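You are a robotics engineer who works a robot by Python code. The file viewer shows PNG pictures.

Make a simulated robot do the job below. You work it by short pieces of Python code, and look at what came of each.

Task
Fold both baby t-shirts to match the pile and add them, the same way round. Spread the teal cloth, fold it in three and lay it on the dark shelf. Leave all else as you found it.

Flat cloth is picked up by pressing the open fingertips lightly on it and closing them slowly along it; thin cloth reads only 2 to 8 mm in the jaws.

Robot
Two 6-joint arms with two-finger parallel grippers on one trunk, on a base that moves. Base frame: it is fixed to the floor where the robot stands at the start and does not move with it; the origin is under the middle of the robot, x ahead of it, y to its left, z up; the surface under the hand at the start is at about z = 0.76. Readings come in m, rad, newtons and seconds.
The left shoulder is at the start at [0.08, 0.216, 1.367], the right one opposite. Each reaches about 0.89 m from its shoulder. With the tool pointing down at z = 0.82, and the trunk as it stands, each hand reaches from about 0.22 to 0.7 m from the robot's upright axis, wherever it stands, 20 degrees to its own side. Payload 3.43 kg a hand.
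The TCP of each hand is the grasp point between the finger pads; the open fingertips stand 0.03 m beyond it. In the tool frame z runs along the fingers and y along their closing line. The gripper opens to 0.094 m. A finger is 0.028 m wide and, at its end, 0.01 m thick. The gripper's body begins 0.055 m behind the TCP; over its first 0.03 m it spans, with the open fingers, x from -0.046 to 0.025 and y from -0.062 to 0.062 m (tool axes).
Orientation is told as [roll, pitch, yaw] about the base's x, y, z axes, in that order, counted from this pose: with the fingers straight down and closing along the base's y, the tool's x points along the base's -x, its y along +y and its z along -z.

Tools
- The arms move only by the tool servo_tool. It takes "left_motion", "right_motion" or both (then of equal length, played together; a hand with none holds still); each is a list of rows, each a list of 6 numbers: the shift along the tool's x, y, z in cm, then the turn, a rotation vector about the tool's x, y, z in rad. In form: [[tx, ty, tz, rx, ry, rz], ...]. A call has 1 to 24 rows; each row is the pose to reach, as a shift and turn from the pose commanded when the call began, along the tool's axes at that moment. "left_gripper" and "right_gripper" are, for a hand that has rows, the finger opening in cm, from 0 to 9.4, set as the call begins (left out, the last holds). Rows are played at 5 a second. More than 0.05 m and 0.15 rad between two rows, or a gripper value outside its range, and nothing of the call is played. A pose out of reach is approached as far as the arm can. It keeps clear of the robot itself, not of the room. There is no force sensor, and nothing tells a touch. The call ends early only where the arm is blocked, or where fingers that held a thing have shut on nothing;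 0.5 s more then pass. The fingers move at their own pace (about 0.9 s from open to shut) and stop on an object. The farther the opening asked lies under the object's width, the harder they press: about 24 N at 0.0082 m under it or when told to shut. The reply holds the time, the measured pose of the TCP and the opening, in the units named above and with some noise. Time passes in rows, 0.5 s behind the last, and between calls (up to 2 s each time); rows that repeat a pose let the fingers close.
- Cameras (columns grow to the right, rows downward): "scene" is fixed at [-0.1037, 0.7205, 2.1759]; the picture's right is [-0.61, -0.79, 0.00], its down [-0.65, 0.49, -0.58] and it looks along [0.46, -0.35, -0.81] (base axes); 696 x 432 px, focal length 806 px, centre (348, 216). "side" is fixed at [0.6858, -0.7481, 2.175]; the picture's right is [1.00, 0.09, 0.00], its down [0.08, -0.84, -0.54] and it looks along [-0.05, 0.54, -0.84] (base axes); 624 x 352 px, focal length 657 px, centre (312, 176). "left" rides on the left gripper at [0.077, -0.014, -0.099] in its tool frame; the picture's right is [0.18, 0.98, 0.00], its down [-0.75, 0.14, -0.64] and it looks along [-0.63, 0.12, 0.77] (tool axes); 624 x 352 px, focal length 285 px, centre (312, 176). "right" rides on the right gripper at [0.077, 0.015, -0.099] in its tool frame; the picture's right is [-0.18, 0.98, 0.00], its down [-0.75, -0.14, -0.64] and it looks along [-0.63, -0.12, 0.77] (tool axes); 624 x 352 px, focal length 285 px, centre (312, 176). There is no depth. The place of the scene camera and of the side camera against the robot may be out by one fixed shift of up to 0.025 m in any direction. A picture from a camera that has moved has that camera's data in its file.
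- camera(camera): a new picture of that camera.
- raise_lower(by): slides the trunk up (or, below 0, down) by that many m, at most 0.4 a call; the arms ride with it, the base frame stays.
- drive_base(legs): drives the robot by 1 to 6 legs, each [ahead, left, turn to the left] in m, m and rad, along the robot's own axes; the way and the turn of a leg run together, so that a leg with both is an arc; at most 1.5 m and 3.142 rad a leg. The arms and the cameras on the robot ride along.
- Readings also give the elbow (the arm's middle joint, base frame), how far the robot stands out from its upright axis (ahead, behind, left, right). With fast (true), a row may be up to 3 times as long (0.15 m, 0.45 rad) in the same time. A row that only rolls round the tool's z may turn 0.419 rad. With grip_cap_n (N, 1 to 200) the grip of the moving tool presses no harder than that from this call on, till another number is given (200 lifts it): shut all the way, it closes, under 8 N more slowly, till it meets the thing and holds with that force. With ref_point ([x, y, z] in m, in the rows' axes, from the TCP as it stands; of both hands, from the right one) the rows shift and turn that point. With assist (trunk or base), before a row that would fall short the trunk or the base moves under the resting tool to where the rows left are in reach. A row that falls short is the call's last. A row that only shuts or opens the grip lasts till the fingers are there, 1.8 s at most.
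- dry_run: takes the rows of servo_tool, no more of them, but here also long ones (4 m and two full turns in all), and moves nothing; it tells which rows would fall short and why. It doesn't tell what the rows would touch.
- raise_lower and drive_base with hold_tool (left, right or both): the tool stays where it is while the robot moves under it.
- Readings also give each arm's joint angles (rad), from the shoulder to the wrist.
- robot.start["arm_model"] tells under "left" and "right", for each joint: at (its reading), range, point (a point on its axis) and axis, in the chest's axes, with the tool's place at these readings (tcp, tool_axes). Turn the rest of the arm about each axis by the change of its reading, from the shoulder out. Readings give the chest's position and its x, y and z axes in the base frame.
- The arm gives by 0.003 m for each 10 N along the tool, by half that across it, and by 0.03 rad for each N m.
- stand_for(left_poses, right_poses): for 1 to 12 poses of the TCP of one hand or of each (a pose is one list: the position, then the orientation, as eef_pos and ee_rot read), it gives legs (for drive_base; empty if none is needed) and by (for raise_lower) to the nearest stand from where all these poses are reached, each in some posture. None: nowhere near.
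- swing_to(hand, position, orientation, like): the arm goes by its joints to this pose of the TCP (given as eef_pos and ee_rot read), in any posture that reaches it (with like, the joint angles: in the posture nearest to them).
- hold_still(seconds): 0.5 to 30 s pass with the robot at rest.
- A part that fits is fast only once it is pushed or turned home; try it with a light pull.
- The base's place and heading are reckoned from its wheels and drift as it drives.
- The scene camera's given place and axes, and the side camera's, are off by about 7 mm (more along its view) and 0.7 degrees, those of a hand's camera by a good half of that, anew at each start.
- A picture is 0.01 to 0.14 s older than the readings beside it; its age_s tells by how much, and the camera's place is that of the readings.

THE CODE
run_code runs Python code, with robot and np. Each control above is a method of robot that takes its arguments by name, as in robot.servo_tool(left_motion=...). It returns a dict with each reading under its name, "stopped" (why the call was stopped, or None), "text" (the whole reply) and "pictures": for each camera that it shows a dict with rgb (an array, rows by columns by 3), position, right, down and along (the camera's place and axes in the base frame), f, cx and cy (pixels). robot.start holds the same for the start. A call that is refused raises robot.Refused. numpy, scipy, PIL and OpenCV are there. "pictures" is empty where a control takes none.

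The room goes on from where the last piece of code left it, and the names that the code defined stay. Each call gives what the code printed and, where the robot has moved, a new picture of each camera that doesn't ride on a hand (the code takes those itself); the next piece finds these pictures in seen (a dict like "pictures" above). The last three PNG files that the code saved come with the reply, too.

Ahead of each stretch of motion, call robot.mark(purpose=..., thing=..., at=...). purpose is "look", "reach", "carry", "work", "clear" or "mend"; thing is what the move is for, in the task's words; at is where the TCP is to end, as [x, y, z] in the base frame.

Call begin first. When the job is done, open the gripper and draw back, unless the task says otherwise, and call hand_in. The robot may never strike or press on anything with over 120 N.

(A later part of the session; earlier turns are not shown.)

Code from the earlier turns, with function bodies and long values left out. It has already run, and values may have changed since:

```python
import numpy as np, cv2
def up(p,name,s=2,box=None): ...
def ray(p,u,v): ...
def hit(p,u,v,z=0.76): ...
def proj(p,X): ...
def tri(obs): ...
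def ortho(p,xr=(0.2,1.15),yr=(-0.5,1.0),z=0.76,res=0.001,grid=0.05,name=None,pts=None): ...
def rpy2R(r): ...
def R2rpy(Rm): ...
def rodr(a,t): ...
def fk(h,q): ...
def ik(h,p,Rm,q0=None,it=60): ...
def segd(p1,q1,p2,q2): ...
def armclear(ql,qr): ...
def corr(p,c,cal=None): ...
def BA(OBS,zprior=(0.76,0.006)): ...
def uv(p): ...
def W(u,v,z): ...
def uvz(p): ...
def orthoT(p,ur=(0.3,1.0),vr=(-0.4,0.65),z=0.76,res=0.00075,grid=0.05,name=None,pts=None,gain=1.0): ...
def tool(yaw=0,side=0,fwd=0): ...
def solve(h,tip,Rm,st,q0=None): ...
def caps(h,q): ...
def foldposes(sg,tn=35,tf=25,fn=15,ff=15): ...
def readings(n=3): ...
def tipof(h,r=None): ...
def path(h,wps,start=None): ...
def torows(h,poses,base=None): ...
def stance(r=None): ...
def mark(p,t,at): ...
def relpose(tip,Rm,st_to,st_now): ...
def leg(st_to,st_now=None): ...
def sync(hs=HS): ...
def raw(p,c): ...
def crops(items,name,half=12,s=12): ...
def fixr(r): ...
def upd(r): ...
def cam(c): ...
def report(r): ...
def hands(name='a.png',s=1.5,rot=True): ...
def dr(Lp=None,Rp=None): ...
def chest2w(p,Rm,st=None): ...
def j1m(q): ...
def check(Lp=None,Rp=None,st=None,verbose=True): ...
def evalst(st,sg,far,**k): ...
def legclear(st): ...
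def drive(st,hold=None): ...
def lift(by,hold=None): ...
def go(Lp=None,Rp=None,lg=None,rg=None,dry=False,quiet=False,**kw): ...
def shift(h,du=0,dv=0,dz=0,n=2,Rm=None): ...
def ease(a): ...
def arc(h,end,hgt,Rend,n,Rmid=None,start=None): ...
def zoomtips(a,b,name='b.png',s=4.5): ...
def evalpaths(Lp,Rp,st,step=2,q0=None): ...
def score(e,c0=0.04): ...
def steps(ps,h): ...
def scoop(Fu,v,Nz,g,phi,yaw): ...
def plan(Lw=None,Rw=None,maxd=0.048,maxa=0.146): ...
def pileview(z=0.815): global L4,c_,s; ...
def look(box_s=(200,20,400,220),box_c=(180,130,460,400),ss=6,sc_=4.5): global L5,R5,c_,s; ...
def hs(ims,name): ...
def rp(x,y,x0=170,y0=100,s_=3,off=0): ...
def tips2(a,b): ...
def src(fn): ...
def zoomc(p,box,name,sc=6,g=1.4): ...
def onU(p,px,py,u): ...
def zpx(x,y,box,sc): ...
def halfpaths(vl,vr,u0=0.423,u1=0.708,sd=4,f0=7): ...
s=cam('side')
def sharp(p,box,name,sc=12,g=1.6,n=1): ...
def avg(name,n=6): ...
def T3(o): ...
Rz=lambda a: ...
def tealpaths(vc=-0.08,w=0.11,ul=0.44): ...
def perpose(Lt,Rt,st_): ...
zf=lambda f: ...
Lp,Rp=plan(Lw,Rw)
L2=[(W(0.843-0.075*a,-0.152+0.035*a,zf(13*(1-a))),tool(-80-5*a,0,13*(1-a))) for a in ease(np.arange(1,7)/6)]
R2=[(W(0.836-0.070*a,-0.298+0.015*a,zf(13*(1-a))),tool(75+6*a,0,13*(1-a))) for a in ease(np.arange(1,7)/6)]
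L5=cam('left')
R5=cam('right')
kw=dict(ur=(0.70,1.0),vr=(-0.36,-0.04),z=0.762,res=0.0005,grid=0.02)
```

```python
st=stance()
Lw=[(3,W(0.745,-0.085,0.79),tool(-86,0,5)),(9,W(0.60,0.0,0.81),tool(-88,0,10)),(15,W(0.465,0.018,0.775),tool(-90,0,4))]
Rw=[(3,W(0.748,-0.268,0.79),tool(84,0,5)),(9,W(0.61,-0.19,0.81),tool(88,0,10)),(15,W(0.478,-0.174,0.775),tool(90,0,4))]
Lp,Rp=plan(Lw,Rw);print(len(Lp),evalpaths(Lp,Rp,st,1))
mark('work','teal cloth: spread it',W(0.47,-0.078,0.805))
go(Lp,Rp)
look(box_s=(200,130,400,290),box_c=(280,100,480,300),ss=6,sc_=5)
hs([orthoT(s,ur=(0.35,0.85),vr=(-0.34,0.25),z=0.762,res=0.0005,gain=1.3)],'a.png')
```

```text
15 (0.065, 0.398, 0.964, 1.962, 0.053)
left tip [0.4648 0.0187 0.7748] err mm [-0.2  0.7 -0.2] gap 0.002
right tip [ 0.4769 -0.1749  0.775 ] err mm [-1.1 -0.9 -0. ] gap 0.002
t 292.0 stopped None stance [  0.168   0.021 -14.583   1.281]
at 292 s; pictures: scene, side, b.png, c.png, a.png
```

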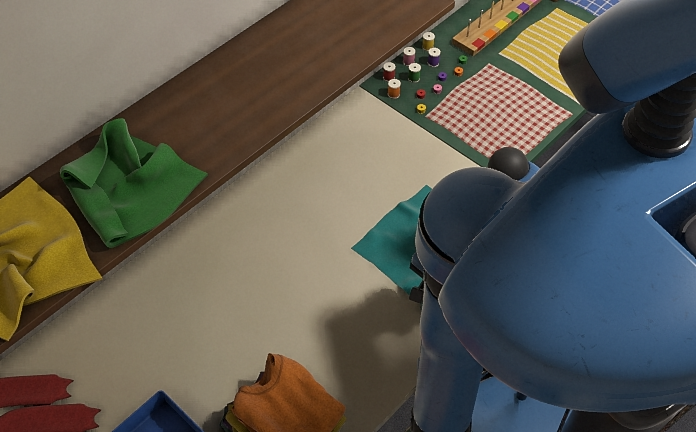

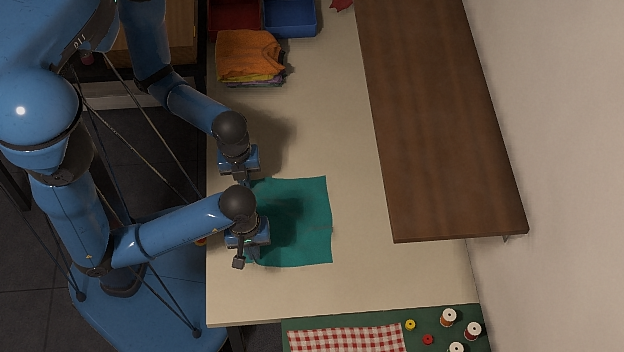

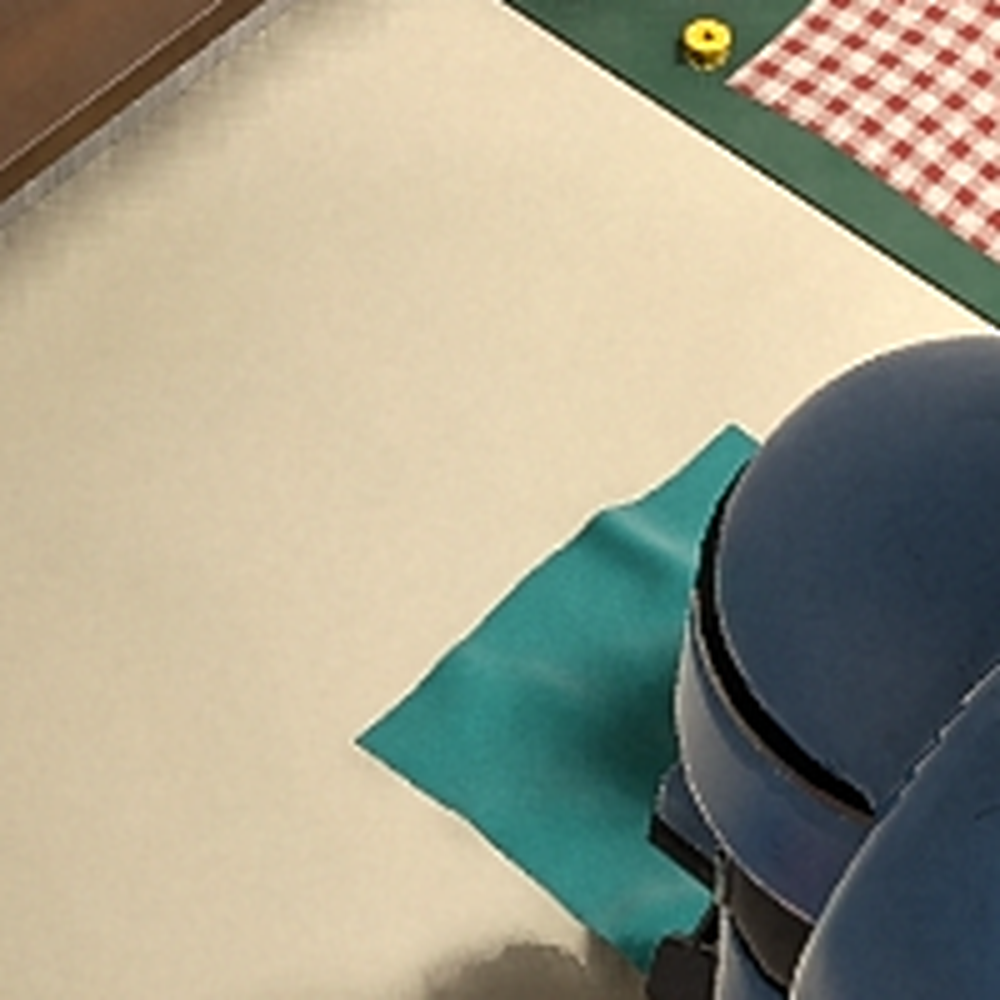

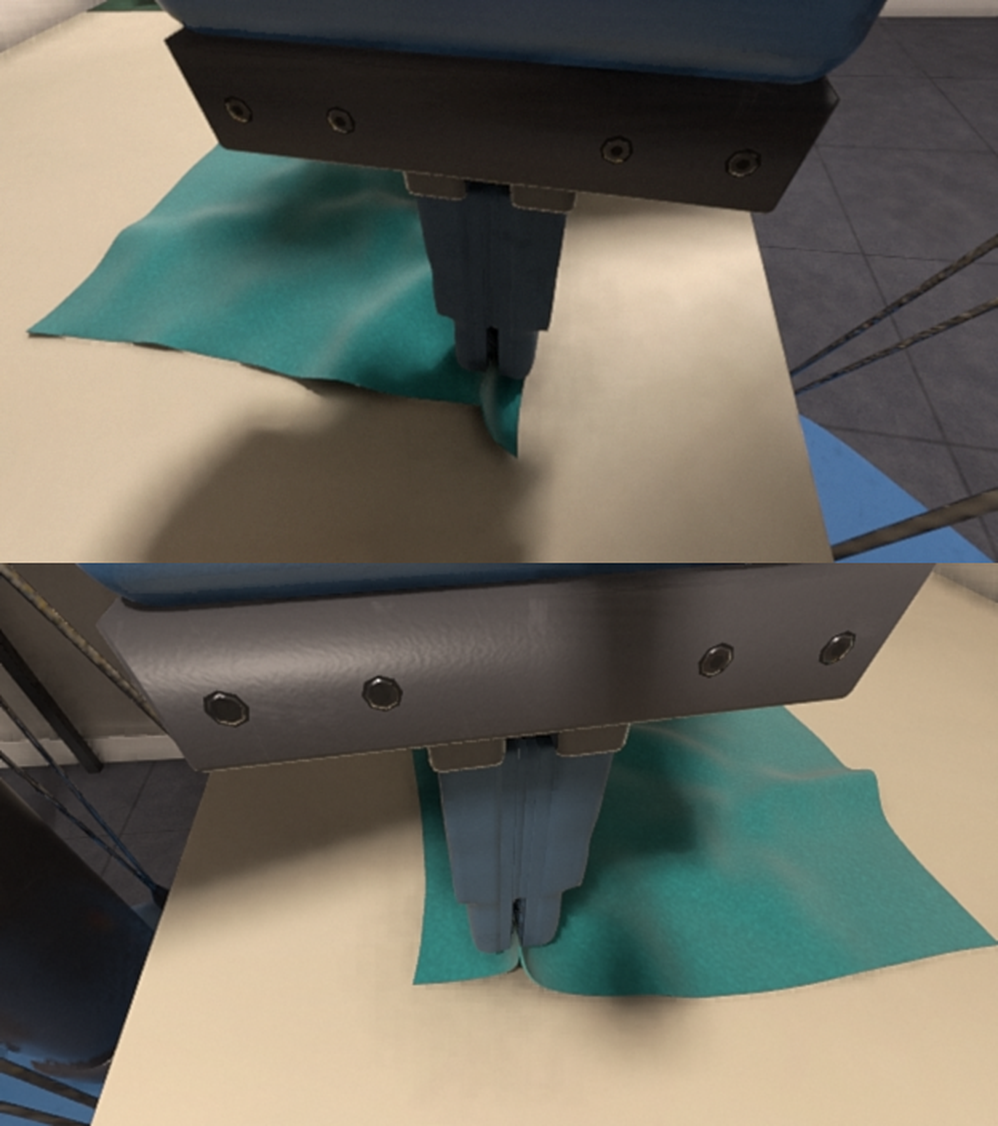

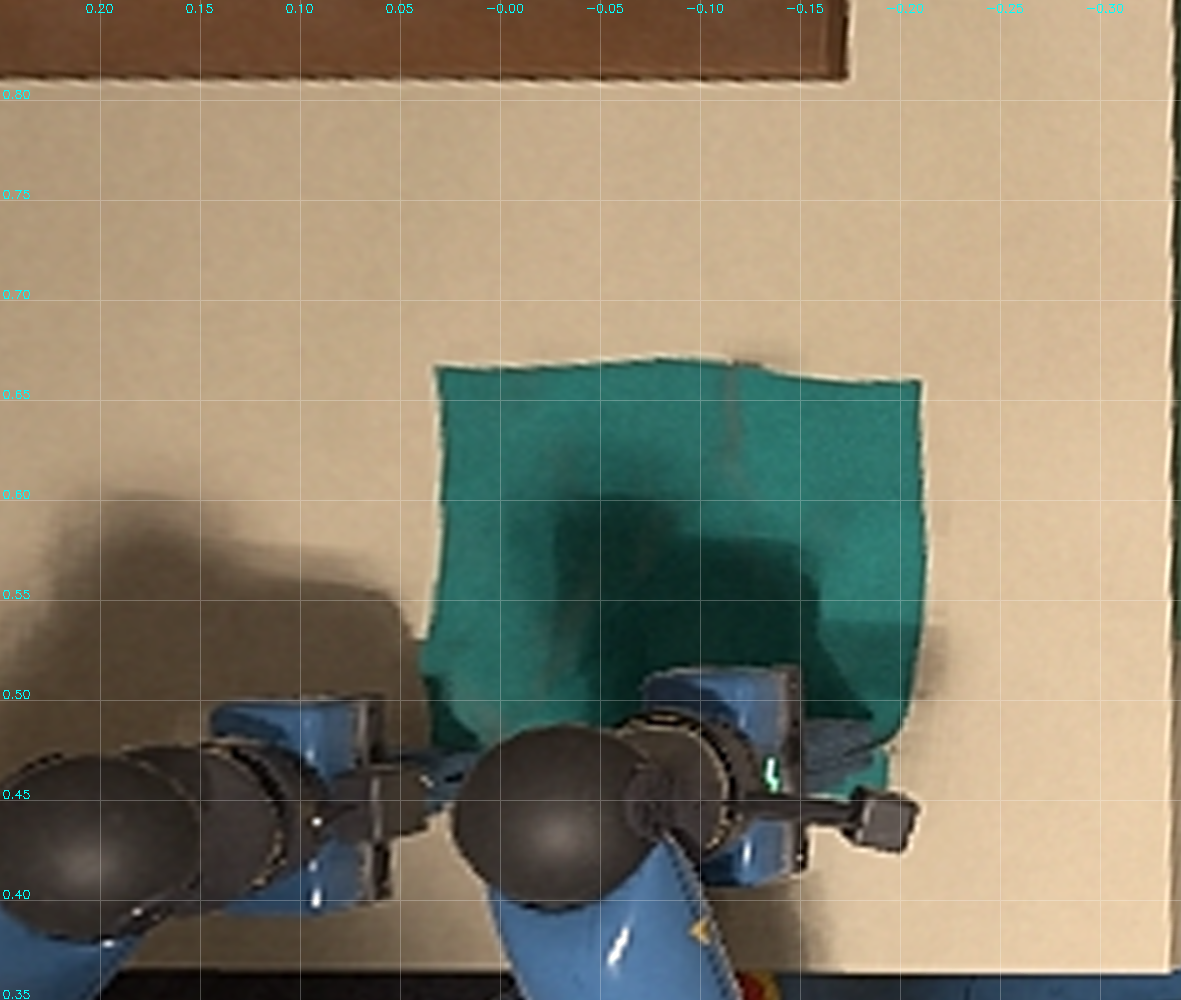

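```python
st=stance()
Lp,Rp=plan([(2,W(0.460,0.020,0.768),tool(-90,0,2))],[(2,W(0.474,-0.184,0.768),tool(90,0,2))])
go(Lp,Rp,quiet=True)
Lw=[(3,W(0.456,0.020,0.772),tool(-90,0,2)),(5,W(0.456,0.020,0.80),tool(-90,0,7)),(9,W(0.56,0.015,0.815),tool(-90,0,8)),(13,W(0.648,0.012,0.795),tool(-90,0,0))]
Rw=[(3,W(0.470,-0.184,0.772),tool(90,0,2)),(5,W(0.470,-0.184,0.80),tool(90,0,7)),(9,W(0.56,-0.188,0.815),tool(90,0,8)),(13,W(0.642,-0.191,0.795),tool(90,0,0))]
Lp,Rp=plan(Lw,Rw);print(len(Lp),evalpaths(Lp,Rp,st,1))
mark('clear','teal cloth: let it lie spread',W(0.463,-0.082,0.83))
go(Lp[:5],Rp[:5],lg=3.4,rg=3.4,quiet=True)
s=cam('side');L5=cam('left');R5=cam('right')
hs([orthoT(s,ur=(0.35,0.75),vr=(-0.3,0.15),z=0.762,res=0.0005,gain=1.3)],'a.png')
up(np.clip(np.vstack([L5['rgb'][::-1,::-1]*1.5,R5['rgb'][::-1,::-1]*1.2]),0,255).astype(np.uint8),'b.png',1.6)
kw=dict(ur=(0.38,0.72),vr=(-0.26,0.08),z=0.761,res=0.0005,grid=0.02)
hs([orthoT(L5,gain=1.5,**kw),orthoT(R5,gain=1.2,**kw)],'c.png')
```

```text
13 (0.107, 0.328, 1.651, 2.007, 0.087)
at 294 s; pictures: scene, side, a.png, b.png, c.png
```

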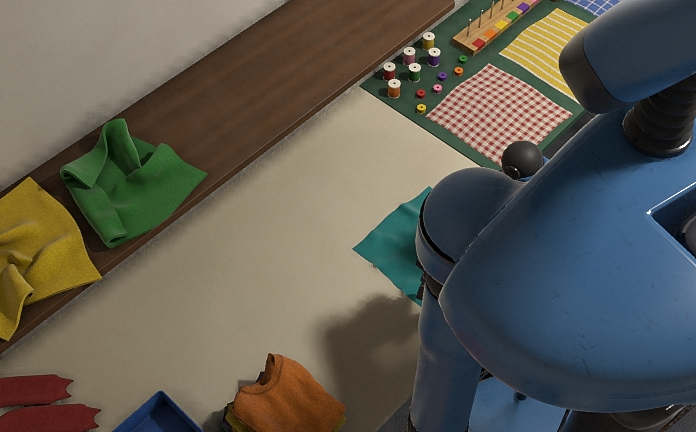

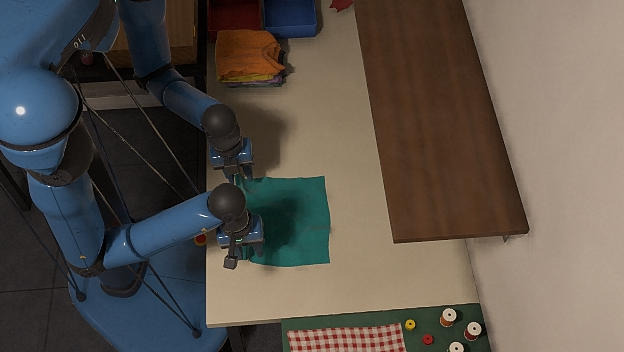

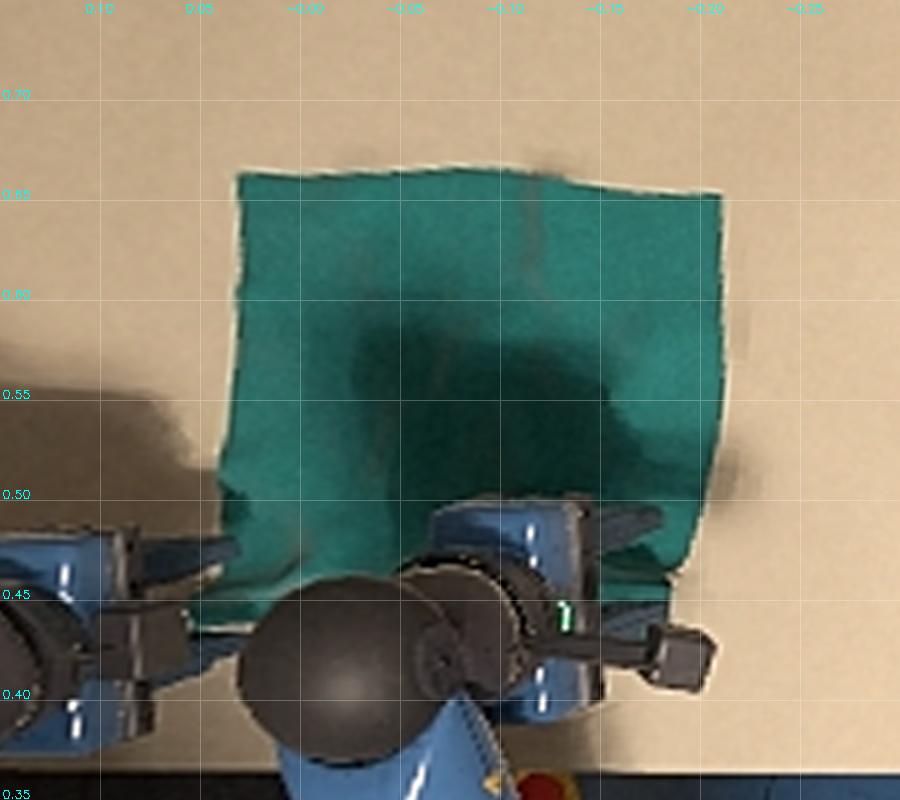

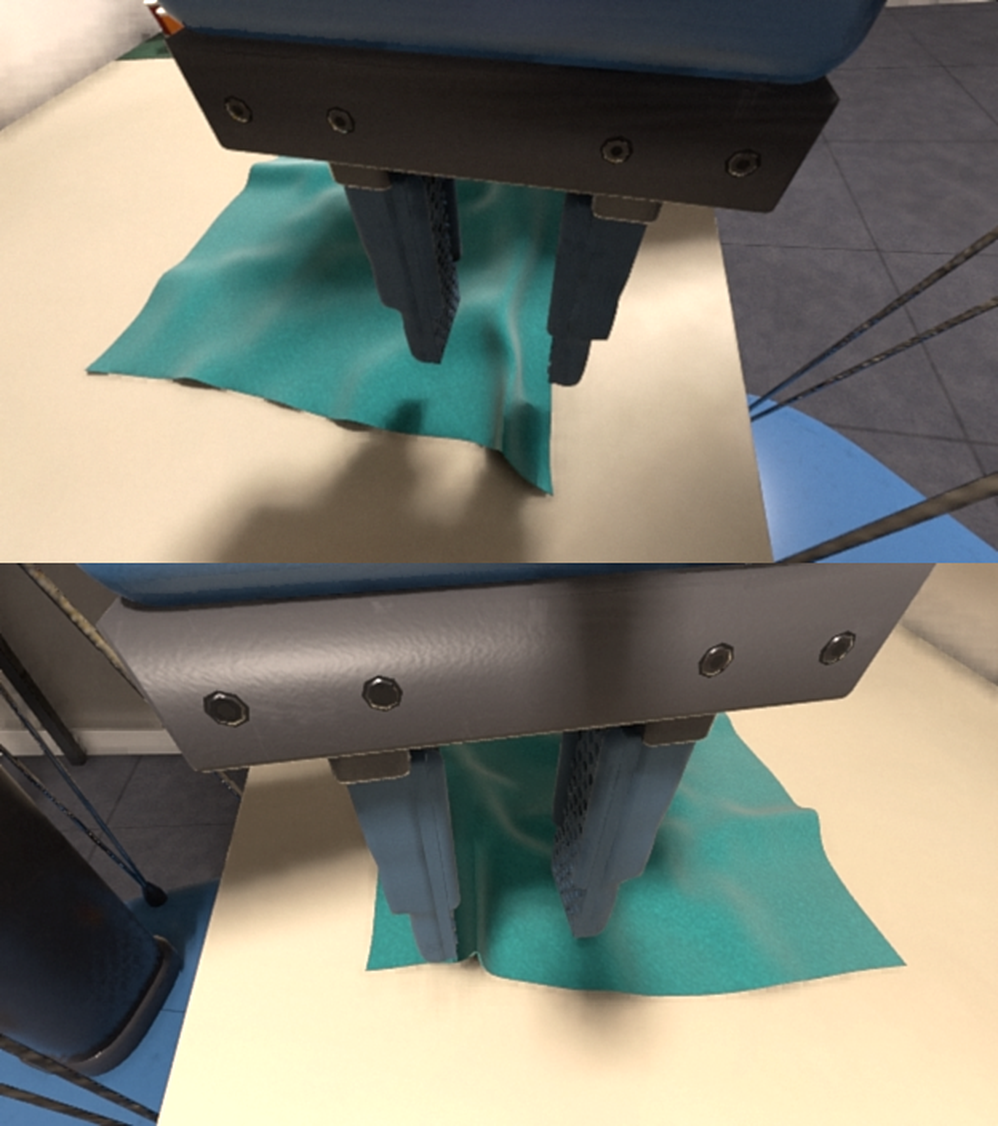

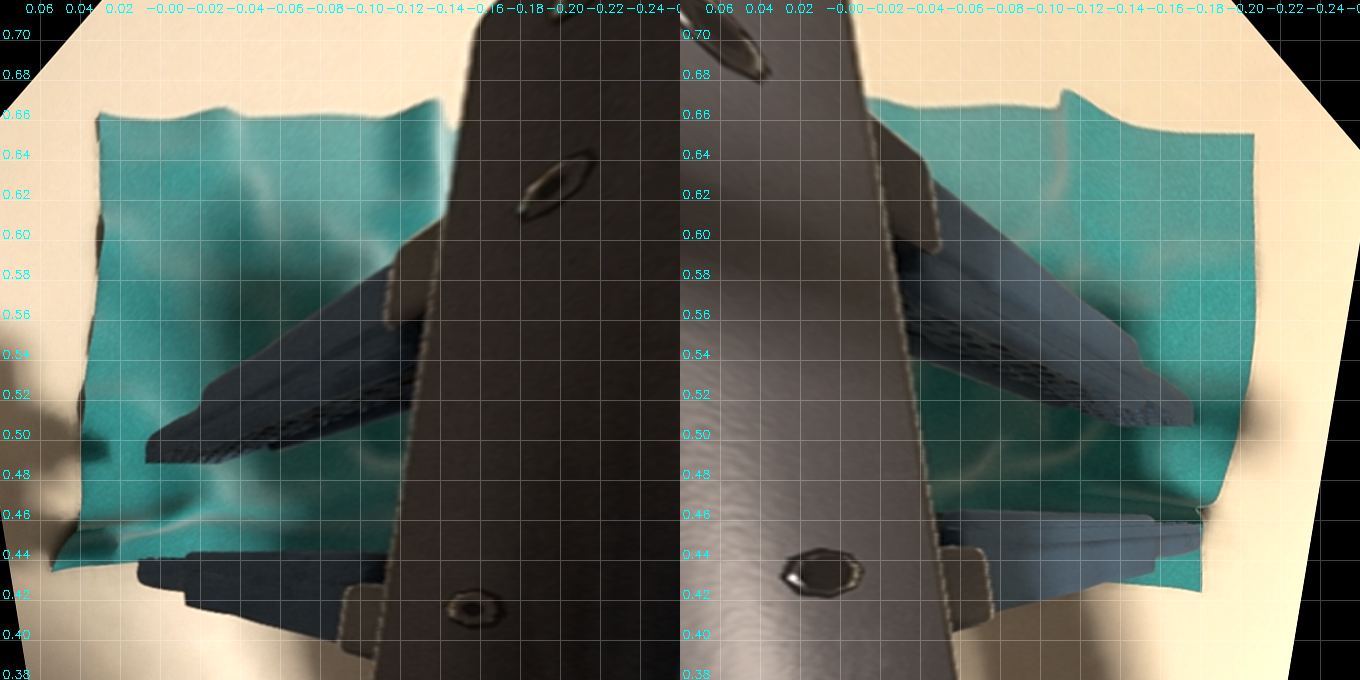

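```python
st=stance()
Lp,Rp=plan([(2,W(0.461,0.024,0.782),tool(-95,0,2)),(5,W(0.461,0.024,0.759),tool(-96,0,0))],[(2,W(0.466,-0.172,0.782),tool(88,0,2)),(5,W(0.466,-0.172,0.7585),tool(87,0,0))])
print(len(Lp),evalpaths(Lp,Rp,st,1))
mark('work','teal cloth: smooth its near corners',W(0.455,-0.075,0.79))
go(Lp,Rp,lg=1.7,rg=1.7)
L5=cam('left');R5=cam('right')
up(np.clip(np.vstack([L5['rgb'][::-1,::-1]*1.5,R5['rgb'][::-1,::-1]*1.2]),0,255).astype(np.uint8),'b.png',1.6)
```

```text
5 (0.098, 0.375, 2.117, 1.967, 0.26)
left tip [0.4608 0.0242 0.7614] err mm [-0.2  0.2  2.4] gap 0.017
right tip [ 0.466  -0.1729  0.761 ] err mm [ 0.  -0.9  2.5] gap 0.017
t 295.9 stopped None stance [  0.167   0.021 -14.589   1.281]
at 296 s; pictures: scene, side, b.png
```

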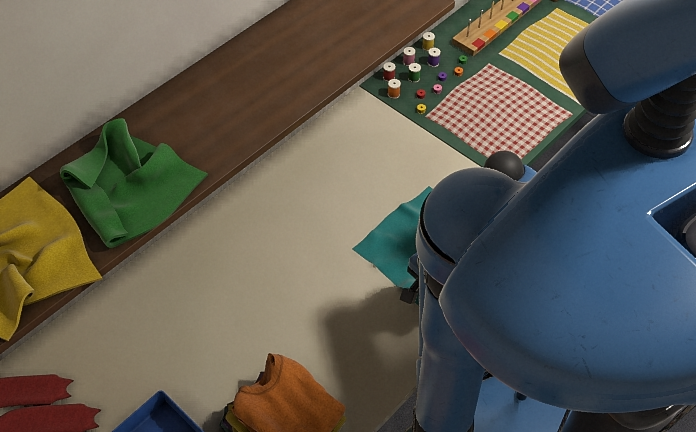

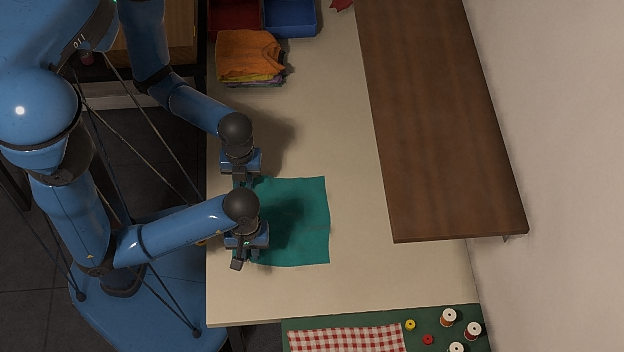

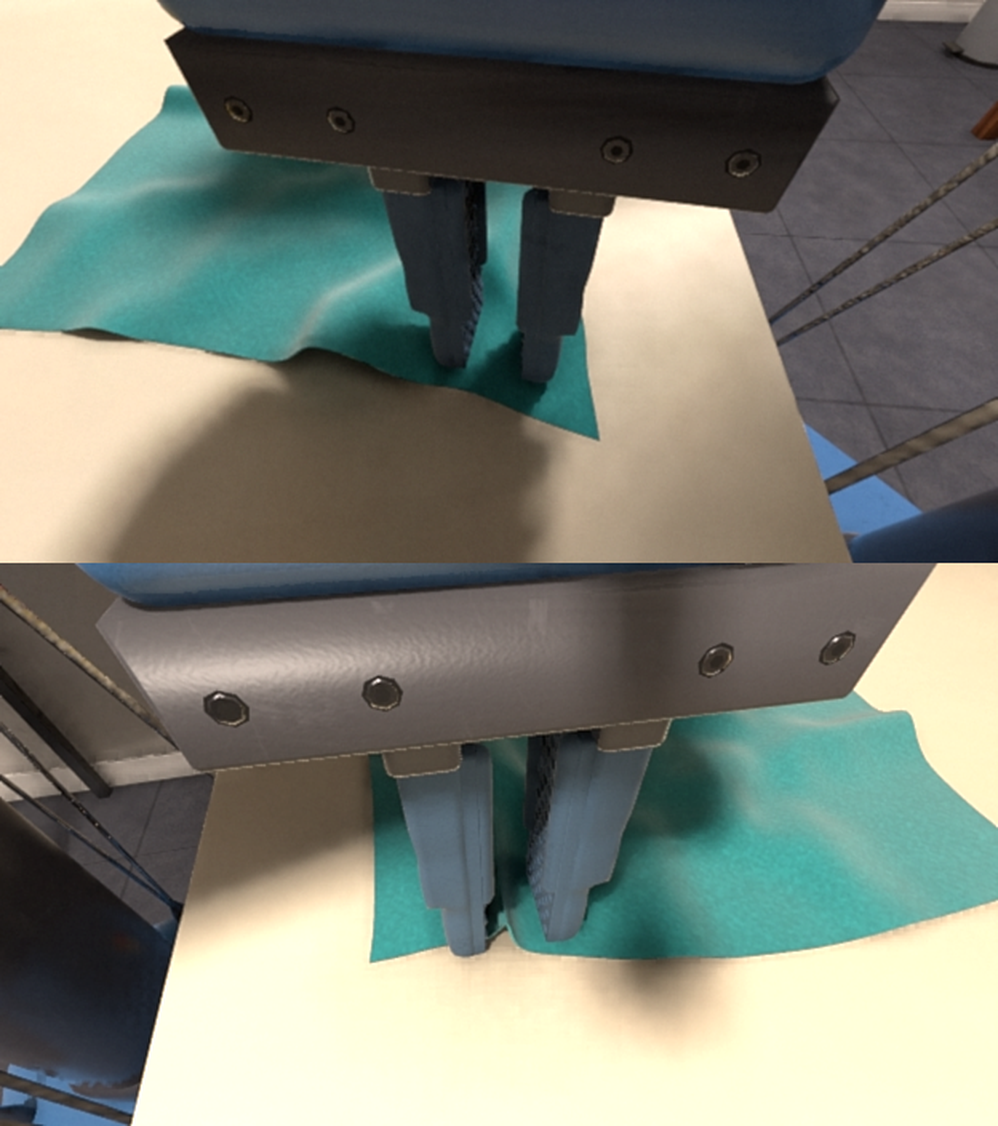

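```python
go(shift('left',-0.008,0.002,0.0005,3),shift('right',-0.011,-0.006,0.0005,3),rg=3.2,quiet=True)
mark('clear','teal cloth: let it lie spread',W(0.455,-0.075,0.86))
lift(0.07)
s=cam('side');L5=cam('left');R5=cam('right')
hs([orthoT(s,ur=(0.35,0.75),vr=(-0.3,0.15),z=0.762,res=0.0005,gain=1.3)],'a.png')
up(np.clip(np.vstack([L5['rgb'][::-1,::-1]*1.3,R5['rgb'][::-1,::-1]*1.1]),0,255).astype(np.uint8),'b.png',1.6)
kw=dict(ur=(0.38,0.72),vr=(-0.26,0.08),z=0.761,res=0.0005,grid=0.02)
hs([orthoT(L5,gain=1.3,**kw),orthoT(R5,gain=1.1,**kw)],'c.png')
```

```text
left tip [0.4532 0.0268 0.8289] err mm [0. 0. 0.] gap 0.017
right tip [ 0.4541 -0.1789  0.8288] err mm [0. 0. 0.] gap 0.032
t 298.1 stopped None stance [  0.168   0.021 -14.583   1.35 ]
at 298 s; pictures: scene, side, a.png, b.png, c.png
```

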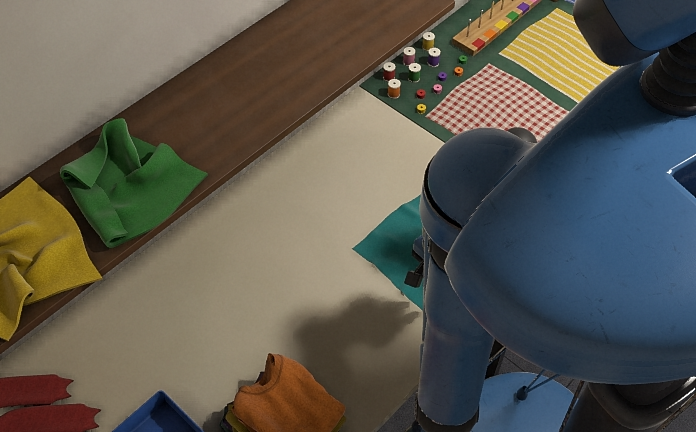

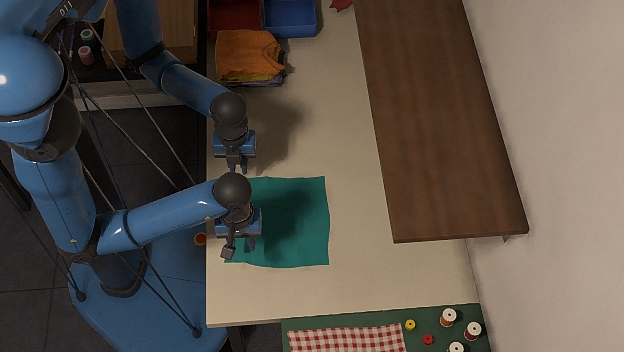

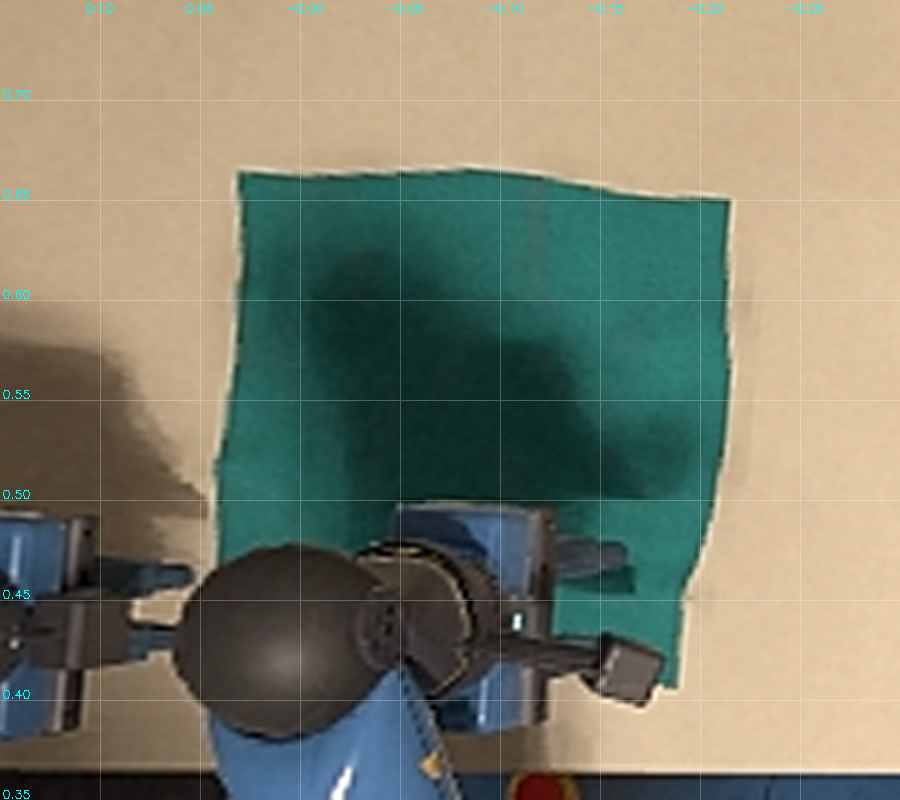

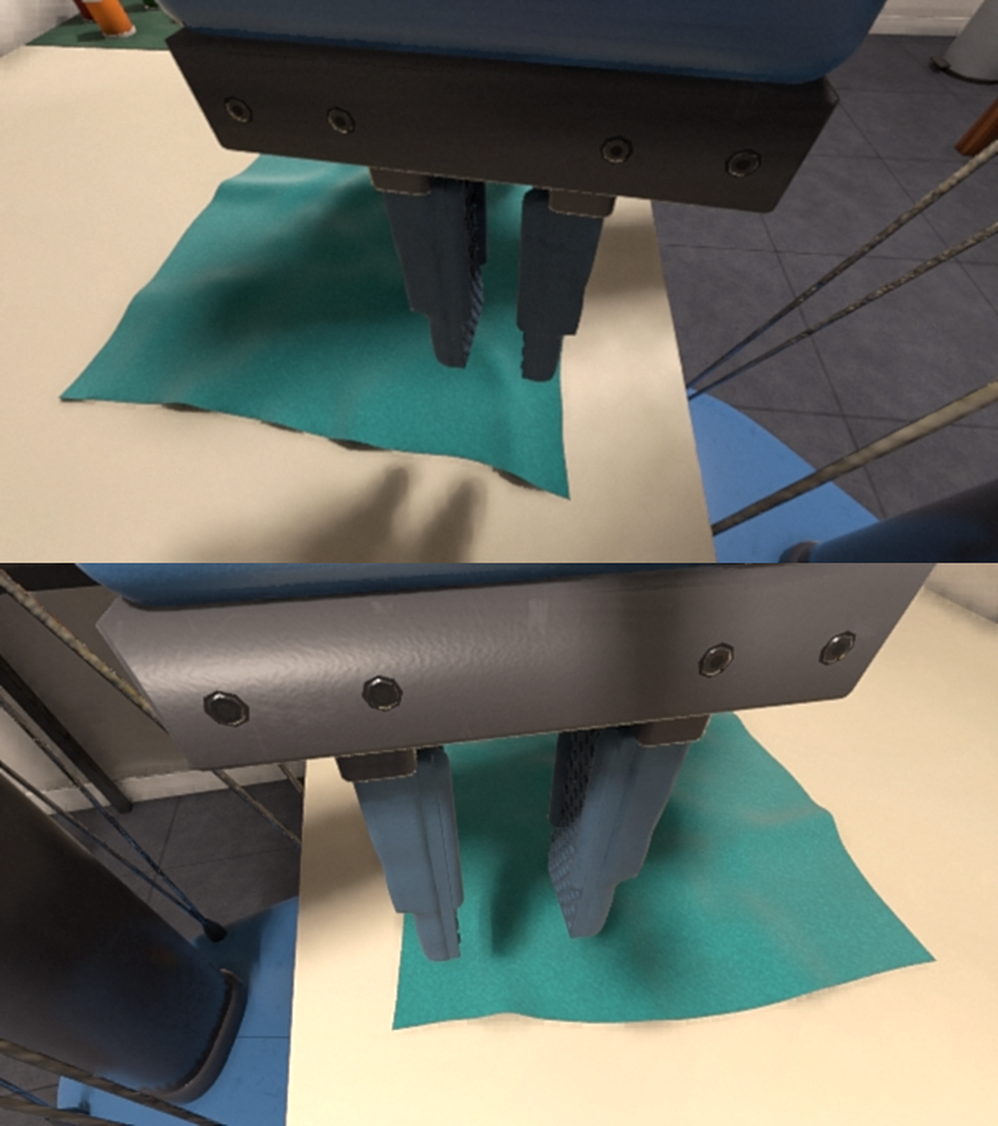

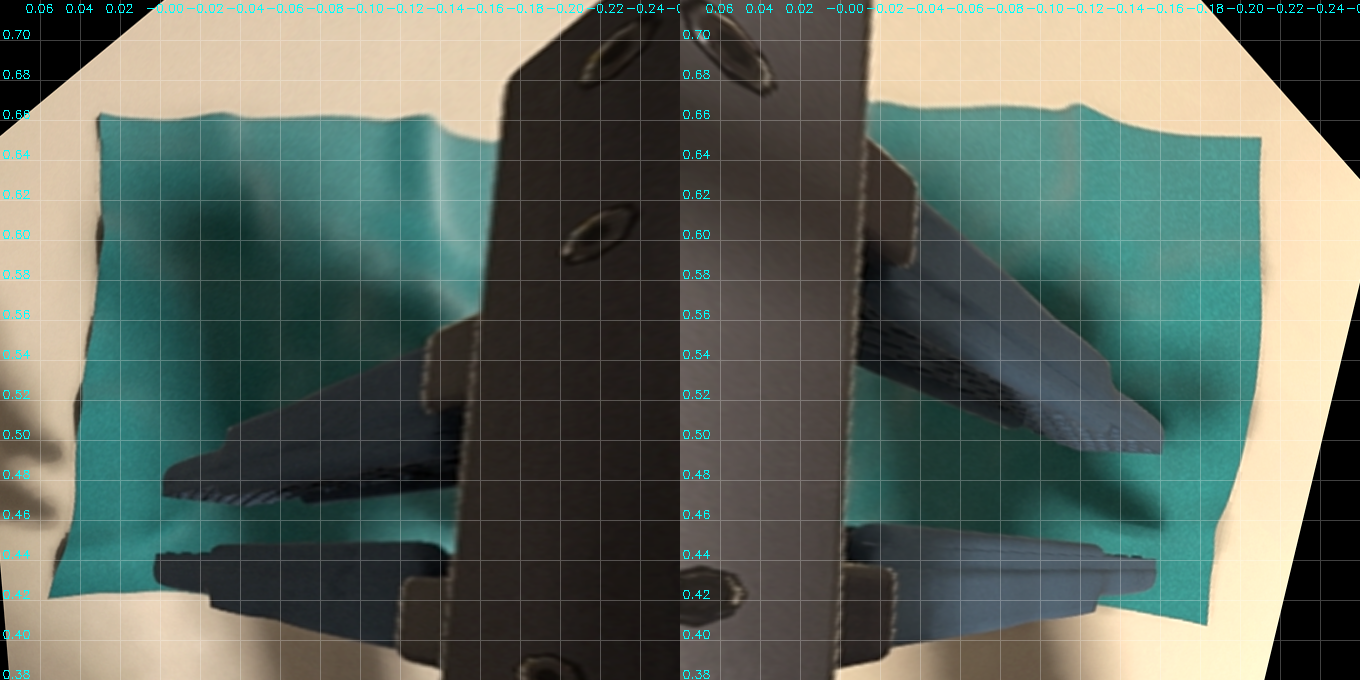

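```python
st=stance()
Lw=[(4,W(0.57,0.018,0.825),tool(-94,0,3)),(8,W(0.643,0.013,0.785),tool(-93,0,0)),(11,W(0.643,0.013,0.759),tool(-93,0,0))]
Rw=[(4,W(0.56,-0.19,0.825),tool(87,0,3)),(8,W(0.632,-0.194,0.785),tool(87,0,0)),(11,W(0.632,-0.194,0.7585),tool(87,0,0))]
Lp,Rp=plan(Lw,Rw);print(len(Lp),evalpaths(Lp,Rp,st,1))
def fold1(sl,sr,sd=6,F=44):
    w=[(3,-0.005,0.79,0.33),(6,-0.036,0.815,0.7),(9,-0.076,0.80,0.95),(12,-0.090,0.776,1)]
    a=uvz(sl[0]);b=uvz(sr[0])
    return (path('left',[(r_,W(a[0]+du,a[1]-du*0.09,z),tool(-94,sd*k,F*k)) for r_,du,z,k in w],sl),
            path('right',[(r_,W(b[0]+du,b[1]-du*0.08,z),tool(86,0,F*k)) for r_,du,z,k in w],sr))
for sd,F in ((0,44),(6,44),(6,50)):
    La,Ra=fold1((W(0.631,0.013,0.76),Lp[-1][1]),(W(0.62,-0.194,0.76),Rp[-1][1]),sd,F)
    print(sd,F,evalpaths(La,Ra,st,1))
mark('reach','teal cloth: its far corners',W(0.637,-0.09,0.79))
go(Lp,Rp,lg=2.6,rg=2.6)
L5=cam('left');R5=cam('right')
up(np.clip(np.vstack([L5['rgb'][::-1,::-1]*1.5,R5['rgb'][::-1,::-1]*1.2]),0,255).astype(np.uint8),'b.png',1.6)
```

```text
11 (0.108, 0.465, 1.403, 1.923, 0.097)
0 44 (0.111, 0.129, 1.517, 1.679, 0.128)
6 44 (0.112, 0.165, 1.517, 1.676, 0.128)
6 50 (0.112, 0.077, 1.522, 1.671, 0.129)
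left tip [0.6427 0.0119 0.7614] err mm [-0.3 -1.1  2.4] gap 0.026
right tip [ 0.6326 -0.1942  0.7609] err mm [ 0.6 -0.2  2.4] gap 0.026
t 300.8 stopped None stance [  0.167   0.021 -14.583   1.351]
at 301 s; pictures: scene, side, b.png
```

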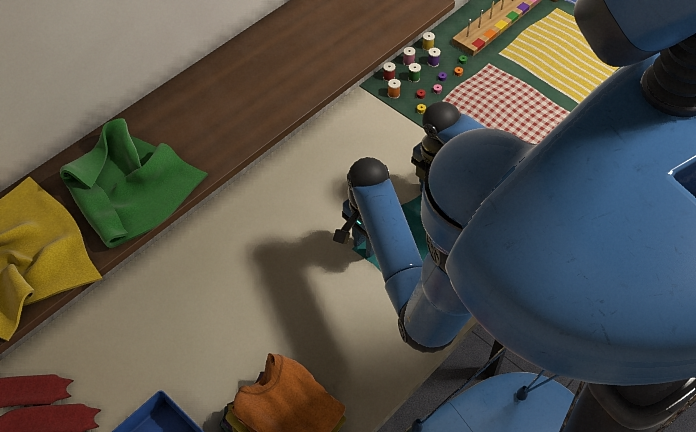

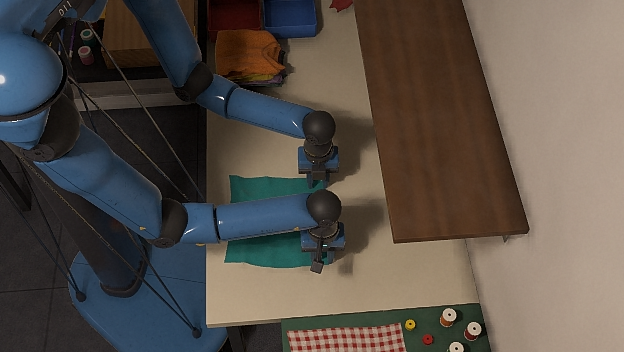

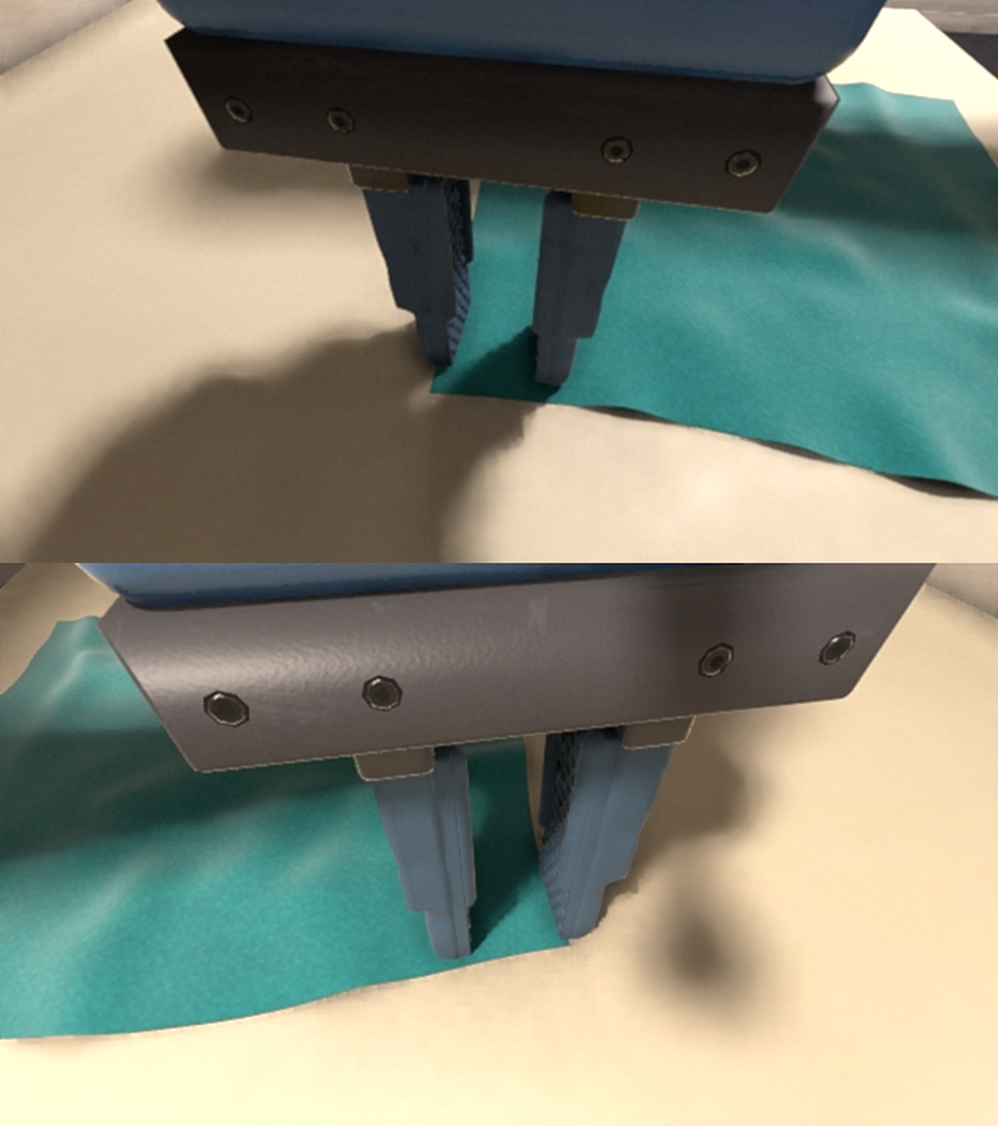

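```python
go(shift('left',-0.006,0,0,1),shift('right',-0.006,0,0,1),lg=1.4,rg=1.4,quiet=True)
go(shift('left',-0.005,0,0.0003,1),shift('right',-0.005,0,0.0003,1),lg=0,rg=0)
L5=cam('left');R5=cam('right')
zoomc(L5,(190,150,430,320),'a.png',4,1.8);zoomc(R5,(190,150,430,320),'b.png',4,1.3)
```

```text
left tip [0.6326 0.0113 0.7615] err mm [ 0.6 -1.7  2.2] gap 0.0
right tip [ 0.6216 -0.1946  0.7609] err mm [ 0.6 -0.6  2.1] gap 0.0
t 302.4 stopped None stance [  0.167   0.021 -14.589   1.35 ]
at 302 s; pictures: scene, side, a.png, b.png
```

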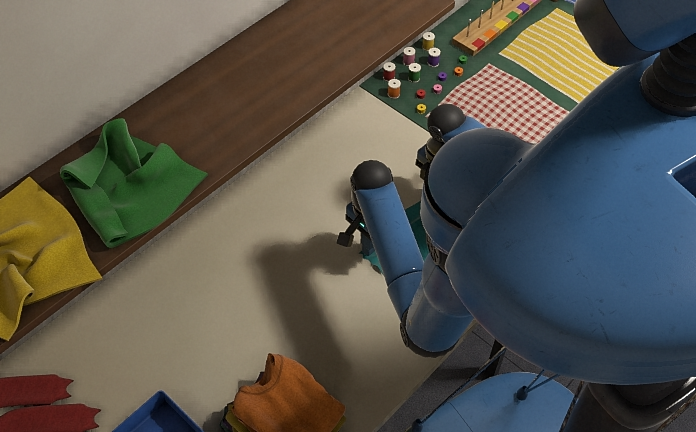

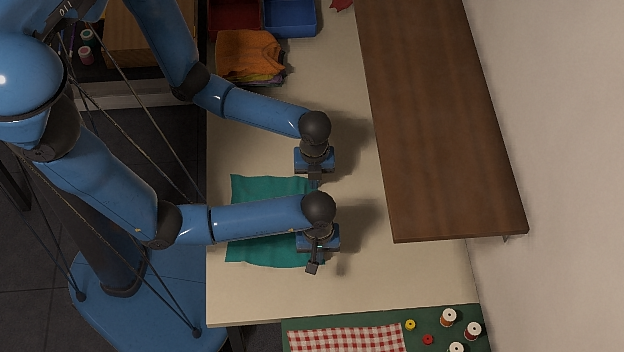

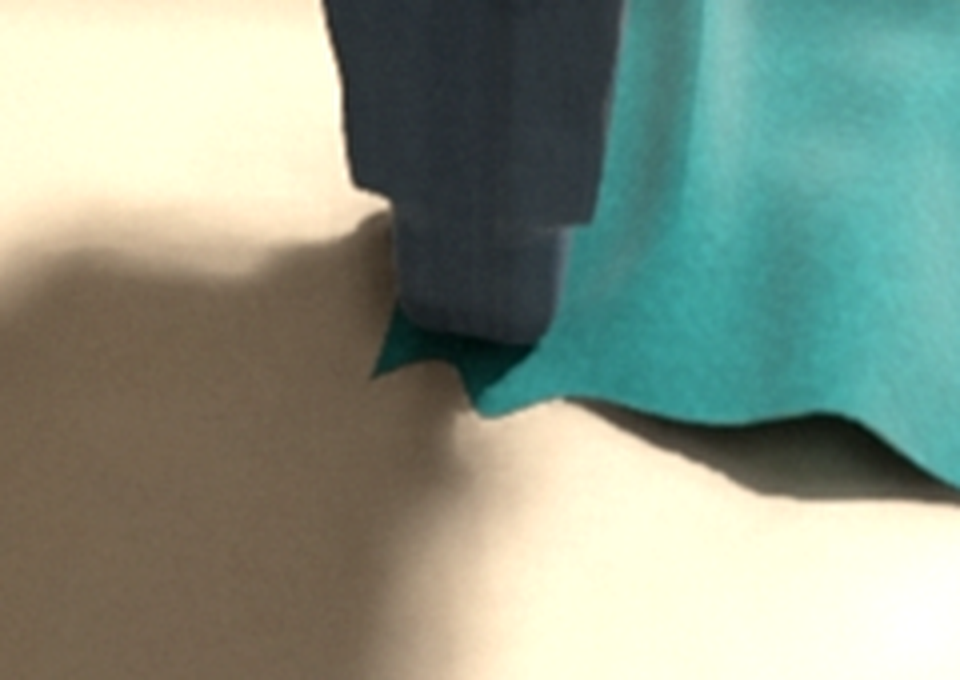

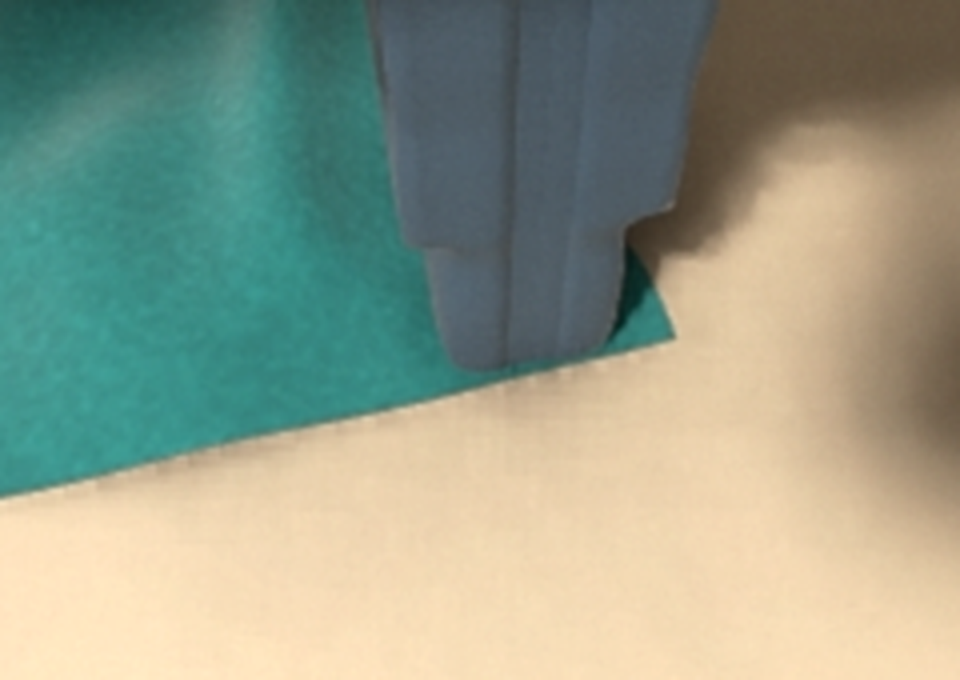

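```python
mark('mend','teal cloth: missed far corners, pinch again',W(0.632,-0.09,0.79))
Lp,Rp=plan([(1,W(0.634,0.013,0.768),tool(-93,0,0)),(3,W(0.634,0.012,0.78),tool(-93,0,0))],[(1,W(0.623,-0.194,0.768),tool(87,0,0)),(3,W(0.623,-0.192,0.78),tool(87,0,0))])
go(Lp,Rp,lg=3.3,rg=3.3)
L5=cam('left');R5=cam('right')
up(np.clip(np.vstack([L5['rgb'][::-1,::-1]*1.5,R5['rgb'][::-1,::-1]*1.2]),0,255).astype(np.uint8),'b.png',1.6)
hs([orthoT(L5,gain=1.6,ur=(0.5,0.7),vr=(-0.1,0.08),z=0.761,res=0.0003,grid=0.02),orthoT(R5,gain=1.2,ur=(0.5,0.7),vr=(-0.26,-0.08),z=0.761,res=0.0003,grid=0.02)],'c.png')
```

```text
left tip [0.633  0.0114 0.78  ] err mm [-1.  -0.6  0. ] gap 0.033
right tip [ 0.6233 -0.1919  0.7805] err mm [0.3 0.1 0.5] gap 0.033
t 303.3 stopped None stance [  0.168   0.021 -14.583   1.35 ]
at 303 s; pictures: scene, side, b.png, c.png
```

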